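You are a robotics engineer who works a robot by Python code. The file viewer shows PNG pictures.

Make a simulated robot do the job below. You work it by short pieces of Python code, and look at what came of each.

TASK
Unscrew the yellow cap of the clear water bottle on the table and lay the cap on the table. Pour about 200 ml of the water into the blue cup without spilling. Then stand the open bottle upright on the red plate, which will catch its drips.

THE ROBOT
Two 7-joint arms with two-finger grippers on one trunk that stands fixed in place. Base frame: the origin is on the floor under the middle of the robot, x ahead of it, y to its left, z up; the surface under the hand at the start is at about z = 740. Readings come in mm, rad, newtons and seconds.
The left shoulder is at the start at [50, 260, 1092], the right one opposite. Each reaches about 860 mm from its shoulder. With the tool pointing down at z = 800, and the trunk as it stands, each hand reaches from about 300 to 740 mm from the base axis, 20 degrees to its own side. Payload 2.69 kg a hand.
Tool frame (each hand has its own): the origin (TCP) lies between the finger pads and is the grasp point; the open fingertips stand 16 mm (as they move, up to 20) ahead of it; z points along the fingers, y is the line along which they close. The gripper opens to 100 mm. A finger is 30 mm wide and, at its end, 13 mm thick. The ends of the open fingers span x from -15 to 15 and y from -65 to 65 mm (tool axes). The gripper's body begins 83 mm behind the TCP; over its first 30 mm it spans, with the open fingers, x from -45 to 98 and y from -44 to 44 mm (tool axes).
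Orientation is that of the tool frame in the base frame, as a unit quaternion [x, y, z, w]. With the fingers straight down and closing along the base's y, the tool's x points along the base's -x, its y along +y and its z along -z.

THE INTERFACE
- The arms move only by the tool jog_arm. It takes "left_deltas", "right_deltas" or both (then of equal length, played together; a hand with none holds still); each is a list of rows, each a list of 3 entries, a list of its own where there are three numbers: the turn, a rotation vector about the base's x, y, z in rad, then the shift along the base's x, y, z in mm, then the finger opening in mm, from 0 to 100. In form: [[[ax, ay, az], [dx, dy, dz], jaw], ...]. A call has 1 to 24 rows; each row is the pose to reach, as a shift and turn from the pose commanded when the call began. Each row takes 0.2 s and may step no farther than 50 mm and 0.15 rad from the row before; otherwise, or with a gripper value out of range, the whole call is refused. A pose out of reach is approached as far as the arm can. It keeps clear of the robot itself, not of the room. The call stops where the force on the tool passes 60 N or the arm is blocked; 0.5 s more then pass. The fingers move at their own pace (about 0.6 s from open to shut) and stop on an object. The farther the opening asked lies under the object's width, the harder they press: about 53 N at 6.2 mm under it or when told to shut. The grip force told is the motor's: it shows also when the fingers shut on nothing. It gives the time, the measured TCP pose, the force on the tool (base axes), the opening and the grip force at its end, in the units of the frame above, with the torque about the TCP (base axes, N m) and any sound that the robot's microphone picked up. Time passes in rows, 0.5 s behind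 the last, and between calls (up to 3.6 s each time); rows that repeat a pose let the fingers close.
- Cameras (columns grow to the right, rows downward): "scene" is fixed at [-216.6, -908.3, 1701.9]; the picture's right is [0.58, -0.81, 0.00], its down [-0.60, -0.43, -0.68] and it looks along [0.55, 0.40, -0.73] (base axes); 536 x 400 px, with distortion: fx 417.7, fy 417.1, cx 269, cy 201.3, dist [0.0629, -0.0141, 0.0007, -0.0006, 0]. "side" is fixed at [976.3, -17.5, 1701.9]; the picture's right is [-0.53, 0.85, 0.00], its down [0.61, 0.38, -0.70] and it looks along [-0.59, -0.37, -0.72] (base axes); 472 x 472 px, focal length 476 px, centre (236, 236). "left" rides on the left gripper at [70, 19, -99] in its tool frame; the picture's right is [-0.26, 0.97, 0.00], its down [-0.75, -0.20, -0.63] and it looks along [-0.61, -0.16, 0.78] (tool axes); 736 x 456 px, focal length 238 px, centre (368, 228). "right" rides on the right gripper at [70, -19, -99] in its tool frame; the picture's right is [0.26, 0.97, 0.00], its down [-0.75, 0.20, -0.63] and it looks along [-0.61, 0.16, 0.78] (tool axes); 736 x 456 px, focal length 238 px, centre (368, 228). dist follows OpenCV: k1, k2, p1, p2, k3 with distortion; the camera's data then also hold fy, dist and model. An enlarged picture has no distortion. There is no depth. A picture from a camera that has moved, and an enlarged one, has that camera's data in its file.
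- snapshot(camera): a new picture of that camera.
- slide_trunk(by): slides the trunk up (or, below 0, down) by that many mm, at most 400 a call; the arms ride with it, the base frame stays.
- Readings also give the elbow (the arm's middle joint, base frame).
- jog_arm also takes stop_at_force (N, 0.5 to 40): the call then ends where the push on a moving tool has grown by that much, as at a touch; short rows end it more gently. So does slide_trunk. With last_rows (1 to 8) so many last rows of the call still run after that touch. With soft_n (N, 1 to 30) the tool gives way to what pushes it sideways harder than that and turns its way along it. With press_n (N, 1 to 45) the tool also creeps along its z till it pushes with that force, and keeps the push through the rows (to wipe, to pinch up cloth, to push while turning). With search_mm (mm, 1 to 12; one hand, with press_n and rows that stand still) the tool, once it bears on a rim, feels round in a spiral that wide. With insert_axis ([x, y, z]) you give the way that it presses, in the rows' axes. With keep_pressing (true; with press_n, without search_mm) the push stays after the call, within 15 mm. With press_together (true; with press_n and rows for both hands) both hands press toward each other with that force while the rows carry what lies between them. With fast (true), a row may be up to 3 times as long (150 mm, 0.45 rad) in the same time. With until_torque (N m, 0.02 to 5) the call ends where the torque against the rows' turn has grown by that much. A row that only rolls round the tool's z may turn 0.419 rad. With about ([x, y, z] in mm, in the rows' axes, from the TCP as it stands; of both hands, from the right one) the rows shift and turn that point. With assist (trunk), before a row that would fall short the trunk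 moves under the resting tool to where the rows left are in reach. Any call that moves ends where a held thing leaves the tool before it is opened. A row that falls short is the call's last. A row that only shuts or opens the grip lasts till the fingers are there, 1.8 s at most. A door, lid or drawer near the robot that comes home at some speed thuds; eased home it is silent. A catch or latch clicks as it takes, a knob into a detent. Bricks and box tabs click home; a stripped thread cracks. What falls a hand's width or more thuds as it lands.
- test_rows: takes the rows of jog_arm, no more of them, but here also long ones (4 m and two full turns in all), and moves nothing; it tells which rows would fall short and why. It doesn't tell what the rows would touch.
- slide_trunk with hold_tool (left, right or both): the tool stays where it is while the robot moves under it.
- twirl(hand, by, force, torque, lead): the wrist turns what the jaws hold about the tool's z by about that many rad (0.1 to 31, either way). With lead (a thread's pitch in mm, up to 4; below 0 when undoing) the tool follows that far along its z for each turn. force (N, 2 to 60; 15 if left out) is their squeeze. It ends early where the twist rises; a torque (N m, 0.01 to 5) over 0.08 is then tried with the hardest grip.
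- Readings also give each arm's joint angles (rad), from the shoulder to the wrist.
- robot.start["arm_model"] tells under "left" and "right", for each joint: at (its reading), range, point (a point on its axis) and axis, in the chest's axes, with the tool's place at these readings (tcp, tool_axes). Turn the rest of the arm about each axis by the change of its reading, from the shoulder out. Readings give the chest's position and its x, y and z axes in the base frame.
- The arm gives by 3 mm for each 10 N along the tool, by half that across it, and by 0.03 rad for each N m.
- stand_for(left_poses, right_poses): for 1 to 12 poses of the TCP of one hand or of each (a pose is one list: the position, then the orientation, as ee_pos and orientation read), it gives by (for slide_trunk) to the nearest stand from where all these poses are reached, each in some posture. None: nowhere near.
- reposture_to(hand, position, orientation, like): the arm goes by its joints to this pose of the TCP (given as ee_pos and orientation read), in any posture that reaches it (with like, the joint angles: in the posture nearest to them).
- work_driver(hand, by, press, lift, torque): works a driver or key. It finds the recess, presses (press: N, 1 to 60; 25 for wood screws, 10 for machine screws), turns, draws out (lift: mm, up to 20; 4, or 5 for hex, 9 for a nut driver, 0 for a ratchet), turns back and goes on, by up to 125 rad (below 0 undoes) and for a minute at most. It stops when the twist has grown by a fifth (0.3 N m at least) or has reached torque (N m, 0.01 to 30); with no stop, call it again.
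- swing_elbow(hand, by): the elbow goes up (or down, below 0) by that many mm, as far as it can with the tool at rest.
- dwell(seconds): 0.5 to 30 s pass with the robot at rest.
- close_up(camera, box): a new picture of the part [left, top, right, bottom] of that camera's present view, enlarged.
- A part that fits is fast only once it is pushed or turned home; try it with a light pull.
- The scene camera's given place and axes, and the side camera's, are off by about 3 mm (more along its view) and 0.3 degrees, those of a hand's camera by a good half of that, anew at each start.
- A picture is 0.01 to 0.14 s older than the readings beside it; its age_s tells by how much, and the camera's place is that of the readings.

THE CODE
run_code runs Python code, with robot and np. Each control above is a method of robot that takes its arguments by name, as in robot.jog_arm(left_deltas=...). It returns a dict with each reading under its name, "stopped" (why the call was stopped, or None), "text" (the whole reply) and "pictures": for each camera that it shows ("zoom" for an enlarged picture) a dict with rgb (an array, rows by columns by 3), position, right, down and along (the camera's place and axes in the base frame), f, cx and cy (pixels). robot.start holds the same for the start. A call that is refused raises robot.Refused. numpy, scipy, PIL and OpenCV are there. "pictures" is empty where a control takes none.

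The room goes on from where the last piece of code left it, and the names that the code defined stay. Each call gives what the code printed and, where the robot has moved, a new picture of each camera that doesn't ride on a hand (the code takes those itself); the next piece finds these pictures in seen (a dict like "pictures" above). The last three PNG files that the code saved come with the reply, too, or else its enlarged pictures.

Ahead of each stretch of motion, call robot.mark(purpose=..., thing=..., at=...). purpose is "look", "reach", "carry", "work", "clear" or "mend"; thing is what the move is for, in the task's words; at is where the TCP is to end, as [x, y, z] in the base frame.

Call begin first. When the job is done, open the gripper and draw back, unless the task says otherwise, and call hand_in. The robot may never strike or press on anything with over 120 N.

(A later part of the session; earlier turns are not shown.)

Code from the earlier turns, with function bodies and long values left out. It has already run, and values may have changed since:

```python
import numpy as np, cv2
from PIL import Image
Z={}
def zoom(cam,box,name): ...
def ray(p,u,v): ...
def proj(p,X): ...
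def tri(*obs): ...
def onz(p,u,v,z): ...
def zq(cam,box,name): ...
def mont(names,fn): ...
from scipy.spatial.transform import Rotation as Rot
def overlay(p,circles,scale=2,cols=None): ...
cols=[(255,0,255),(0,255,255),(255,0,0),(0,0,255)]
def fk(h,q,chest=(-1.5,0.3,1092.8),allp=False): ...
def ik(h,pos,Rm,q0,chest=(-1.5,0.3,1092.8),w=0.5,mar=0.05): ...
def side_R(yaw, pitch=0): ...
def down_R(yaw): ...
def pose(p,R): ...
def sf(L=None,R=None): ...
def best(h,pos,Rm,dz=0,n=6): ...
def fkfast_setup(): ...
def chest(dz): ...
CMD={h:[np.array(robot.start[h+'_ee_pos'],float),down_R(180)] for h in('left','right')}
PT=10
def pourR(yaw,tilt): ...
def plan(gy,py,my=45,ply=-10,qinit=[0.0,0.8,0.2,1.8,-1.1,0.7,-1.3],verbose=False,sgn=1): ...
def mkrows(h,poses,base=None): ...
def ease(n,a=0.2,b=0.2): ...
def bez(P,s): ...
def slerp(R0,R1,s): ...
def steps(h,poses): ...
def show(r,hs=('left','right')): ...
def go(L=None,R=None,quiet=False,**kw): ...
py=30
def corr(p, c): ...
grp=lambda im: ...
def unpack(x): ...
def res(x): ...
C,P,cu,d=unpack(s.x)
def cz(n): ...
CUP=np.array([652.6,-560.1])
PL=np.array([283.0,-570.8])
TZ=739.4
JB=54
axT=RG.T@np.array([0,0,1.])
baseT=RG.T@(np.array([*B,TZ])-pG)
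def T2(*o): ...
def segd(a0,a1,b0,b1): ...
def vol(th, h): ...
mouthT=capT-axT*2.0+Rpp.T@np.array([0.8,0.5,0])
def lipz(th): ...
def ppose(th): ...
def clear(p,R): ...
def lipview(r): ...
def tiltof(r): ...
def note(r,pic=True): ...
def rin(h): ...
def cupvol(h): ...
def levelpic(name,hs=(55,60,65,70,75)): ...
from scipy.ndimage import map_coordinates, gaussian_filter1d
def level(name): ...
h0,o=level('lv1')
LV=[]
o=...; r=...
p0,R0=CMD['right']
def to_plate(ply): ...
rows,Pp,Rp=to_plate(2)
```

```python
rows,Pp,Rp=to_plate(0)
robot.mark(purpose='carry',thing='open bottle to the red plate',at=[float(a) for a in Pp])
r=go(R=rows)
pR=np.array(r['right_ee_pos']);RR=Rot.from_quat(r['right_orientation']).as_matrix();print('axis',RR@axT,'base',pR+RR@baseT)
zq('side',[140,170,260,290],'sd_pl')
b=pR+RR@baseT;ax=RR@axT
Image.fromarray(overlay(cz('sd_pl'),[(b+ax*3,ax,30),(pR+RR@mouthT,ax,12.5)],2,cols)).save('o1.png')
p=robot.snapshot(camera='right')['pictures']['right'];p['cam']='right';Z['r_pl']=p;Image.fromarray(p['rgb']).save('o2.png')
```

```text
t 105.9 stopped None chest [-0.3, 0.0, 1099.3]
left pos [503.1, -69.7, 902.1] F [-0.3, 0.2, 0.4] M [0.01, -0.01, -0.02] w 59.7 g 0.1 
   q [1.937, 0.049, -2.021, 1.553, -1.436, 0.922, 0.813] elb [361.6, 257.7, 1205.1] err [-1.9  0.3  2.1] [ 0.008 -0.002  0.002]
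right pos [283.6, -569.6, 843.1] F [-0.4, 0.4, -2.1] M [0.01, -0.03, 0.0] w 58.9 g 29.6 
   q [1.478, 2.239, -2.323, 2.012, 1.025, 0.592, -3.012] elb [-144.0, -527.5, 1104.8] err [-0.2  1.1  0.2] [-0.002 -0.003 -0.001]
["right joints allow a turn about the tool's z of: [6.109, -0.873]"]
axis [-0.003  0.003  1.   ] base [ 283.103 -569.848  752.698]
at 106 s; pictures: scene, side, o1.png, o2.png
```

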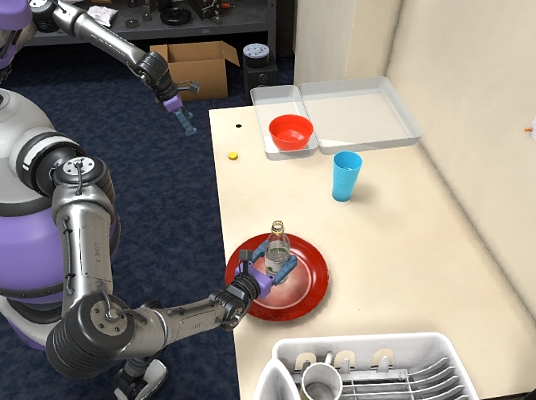

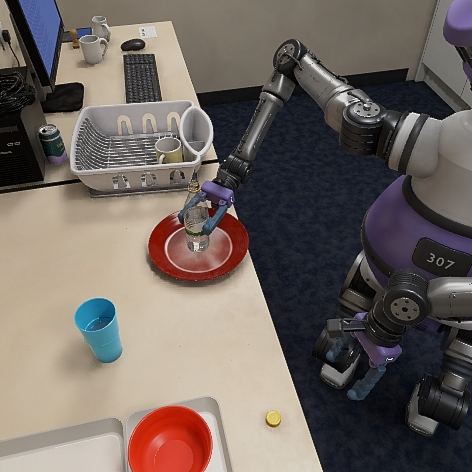

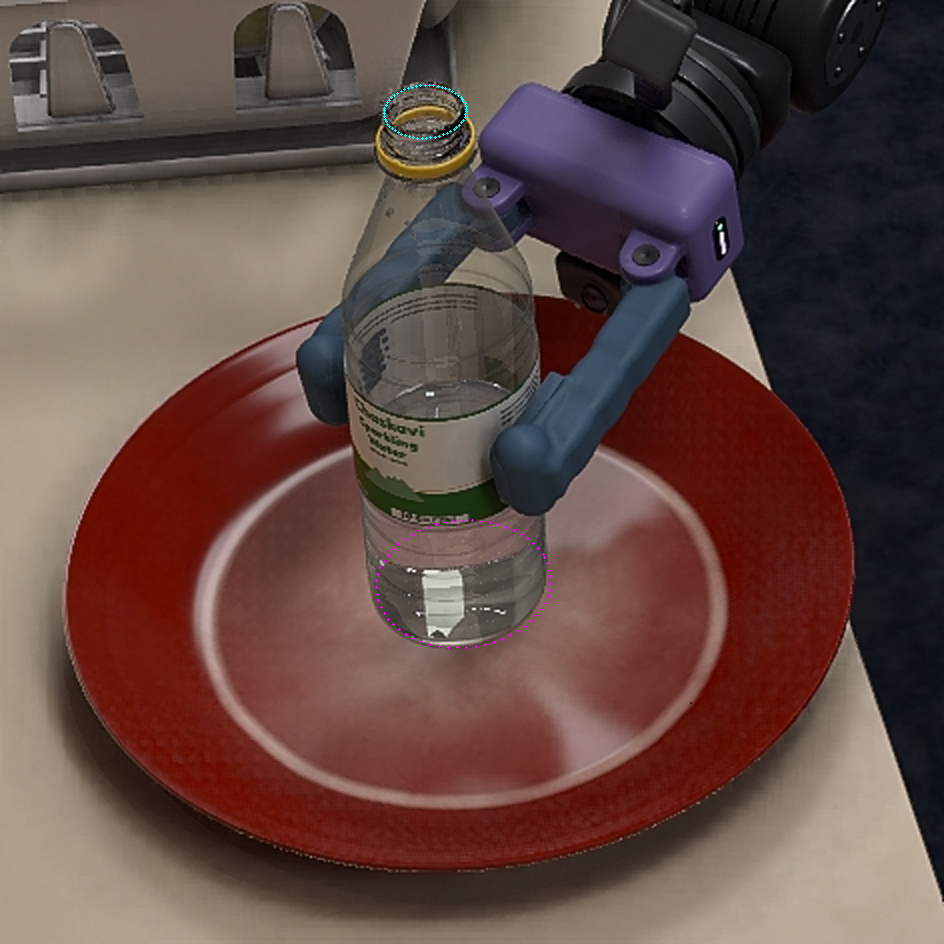

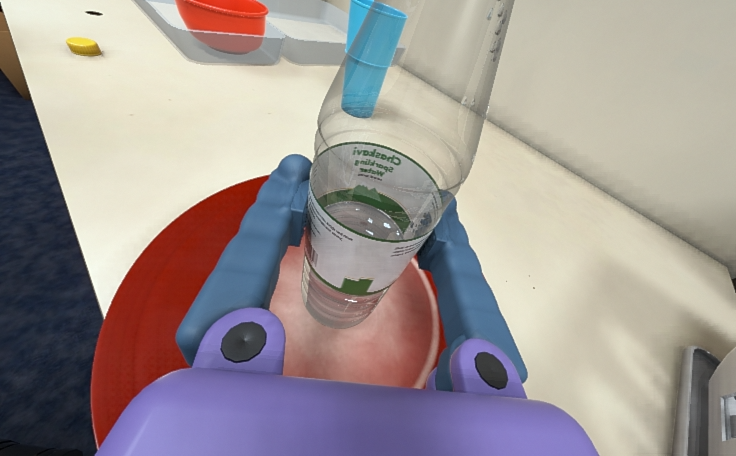

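```python
p0,R0=CMD['right']
dn=[(p0+np.array([0,0,-d_]),R0,JB) for d_ in (3,6,8,9.5,11,12.5)]
tx=robot.test_rows(right_deltas=mkrows('right',dn))['text'];print(tx)
if tx.startswith('every'):
    r=go(R=dn,stop_at_force=3)
    r2=robot.dwell(seconds=1);print(r2['right_mean force'],r2['right_moment'],r2['right_ee_pos'])
    pR=np.array(r2['right_ee_pos']);RR=Rot.from_quat(r2['right_orientation']).as_matrix();print('axis',RR@axT,'base',pR+RR@baseT)
```

```text
every row is in reach
t 107.8 stopped stopped in row 6 (right hand): the force on the tool changed by as much as was asked; the commanded pose now lies on the row's line, as far along as the tool got chest [0.5, 0.6, 1095.9]
left pos [503.2, -69.6, 902.0] F [-0.8, 0.5, 0.3] M [-0.01, 0.03, -0.03] w 59.7 g 0.1 
   q [1.941, 0.051, -2.018, 1.553, -1.433, 0.927, 0.81] elb [362.8, 259.6, 1207.3] err [-1.8  0.4  2. ] [ 0.008 -0.002  0.002]
right pos [284.3, -571.5, 833.0] F [0.3, -0.1, 0.9] M [0.05, 0.03, -0.02] w 58.9 g 29.7 
   q [1.515, 2.236, -2.356, 1.995, 1.009, 0.592, -3.011] elb [-142.5, -528.9, 1092.5] err [0. 0. 0.] [0. 0. 0.]
["right joints allow a turn about the tool's z of: [6.109, -0.873]", "stopped in row 6 (right hand): the force on the tool changed by as much as was asked; the commanded pose now lies on the row's line, as far along as the tool got"]
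[0.1, -0.09, 0.2] [0.01, 0.04, 0.0] [284.3, -571.5, 833.0]
axis [-0.003  0.003  1.   ] base [ 283.803 -571.748  742.598]
at 109 s; pictures: scene, side
```

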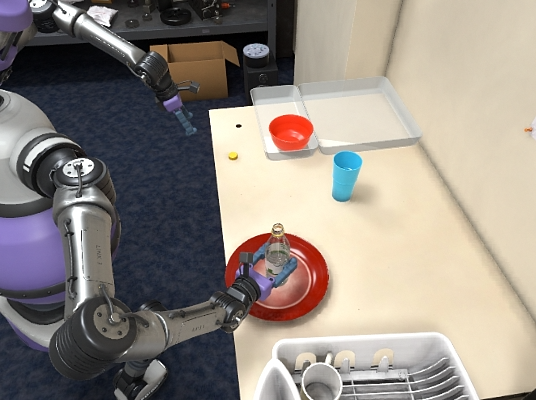

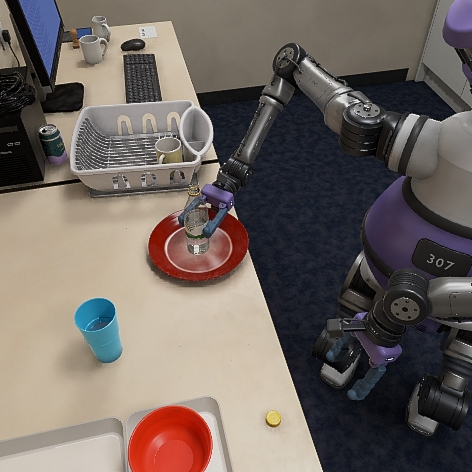

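```python
p0,R0=CMD['right']
End=p0+np.array([-100,0,65.])
out=[(p0,R0,80),(p0,R0,100)]+[(bez([p0,p0+np.array([-70,0,12]),End],s_),R0,100) for s_ in ease(9,0.35,0.35)]
tx=robot.test_rows(right_deltas=mkrows('right',out))['text'];print(tx,steps('right',out))
if tx.startswith('every'):
    robot.mark(purpose='clear',thing='open bottle on the red plate',at=[float(a) for a in End])
    r=go(R=out)
    zq('side',[135,160,265,290],'sd_f1');zq('side',[50,270,300,450],'sd_f2');zq('scene',[215,130,385,330],'sc_f')
```

```text
every row is in reach [21.218  0.   ]
t 111.7 stopped None chest [0.5, 0.7, 1096.0]
left pos [503.2, -69.7, 902.2] F [0.4, 0.2, -0.7] M [0.04, -0.01, 0.01] w 59.7 g 0.2 
   q [1.941, 0.051, -2.018, 1.553, -1.433, 0.927, 0.81] elb [362.8, 259.6, 1207.3] err [-1.8  0.3  2.2] [ 0.008 -0.002  0.002]
right pos [184.2, -570.8, 897.9] F [-1.0, -1.0, 0.1] M [0.02, 0.05, 0.02] w 100.0 g 0.1 
   q [1.168, 2.503, -2.185, 2.107, 0.812, 0.805, -2.775] elb [-189.8, -470.1, 1186.1] err [-0.1  0.7 -0.1] [ 0.001 -0.    -0.004]
["right joints allow a turn about the tool's z of: [6.109, -0.349]"]
at 112 s; pictures: scene, side, 221_zoom.png, 222_zoom.png, 223_zoom.png
```

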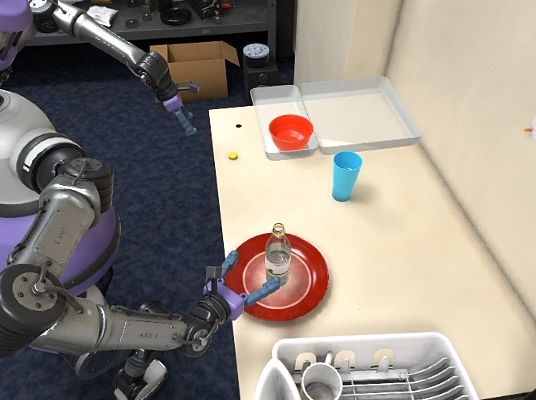

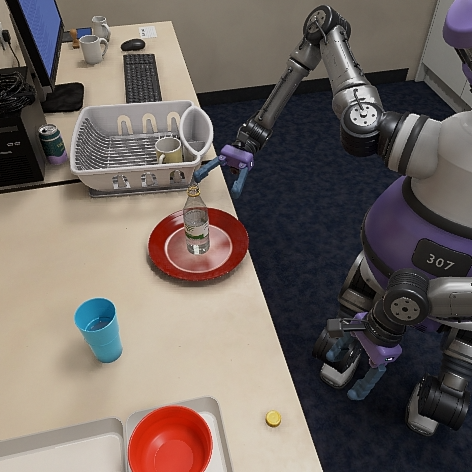

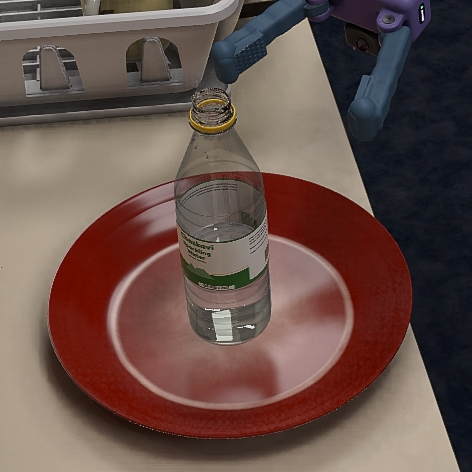

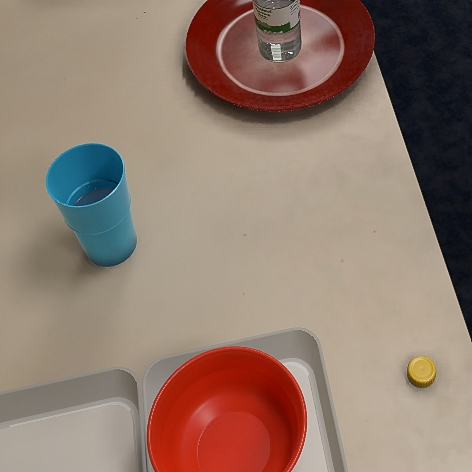

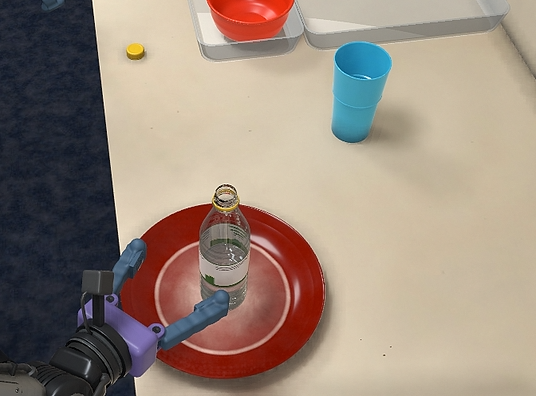

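```python
zq('side',[78,296,122,340],'lv3');h,o=level('lv3');print('level',h,'ml',cupvol(h))
zq('side',[55,280,185,390],'sd_sp');zq('scene',[280,140,390,225],'sc_sp')
mont(['sd_sp','sc_sp'],'m1.png')
```

```text
level 71.00000000000026 ml 202.5221162220651
at 112 s; pictures: m1.png
```

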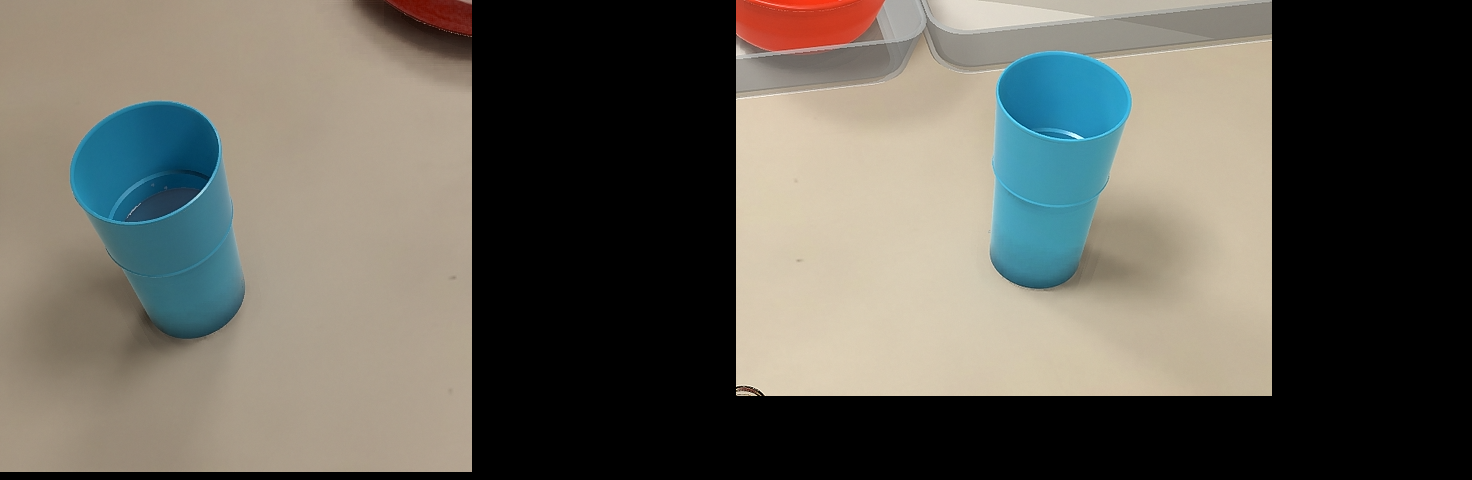

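Request:
hand_in()

```text
Handed in.
```

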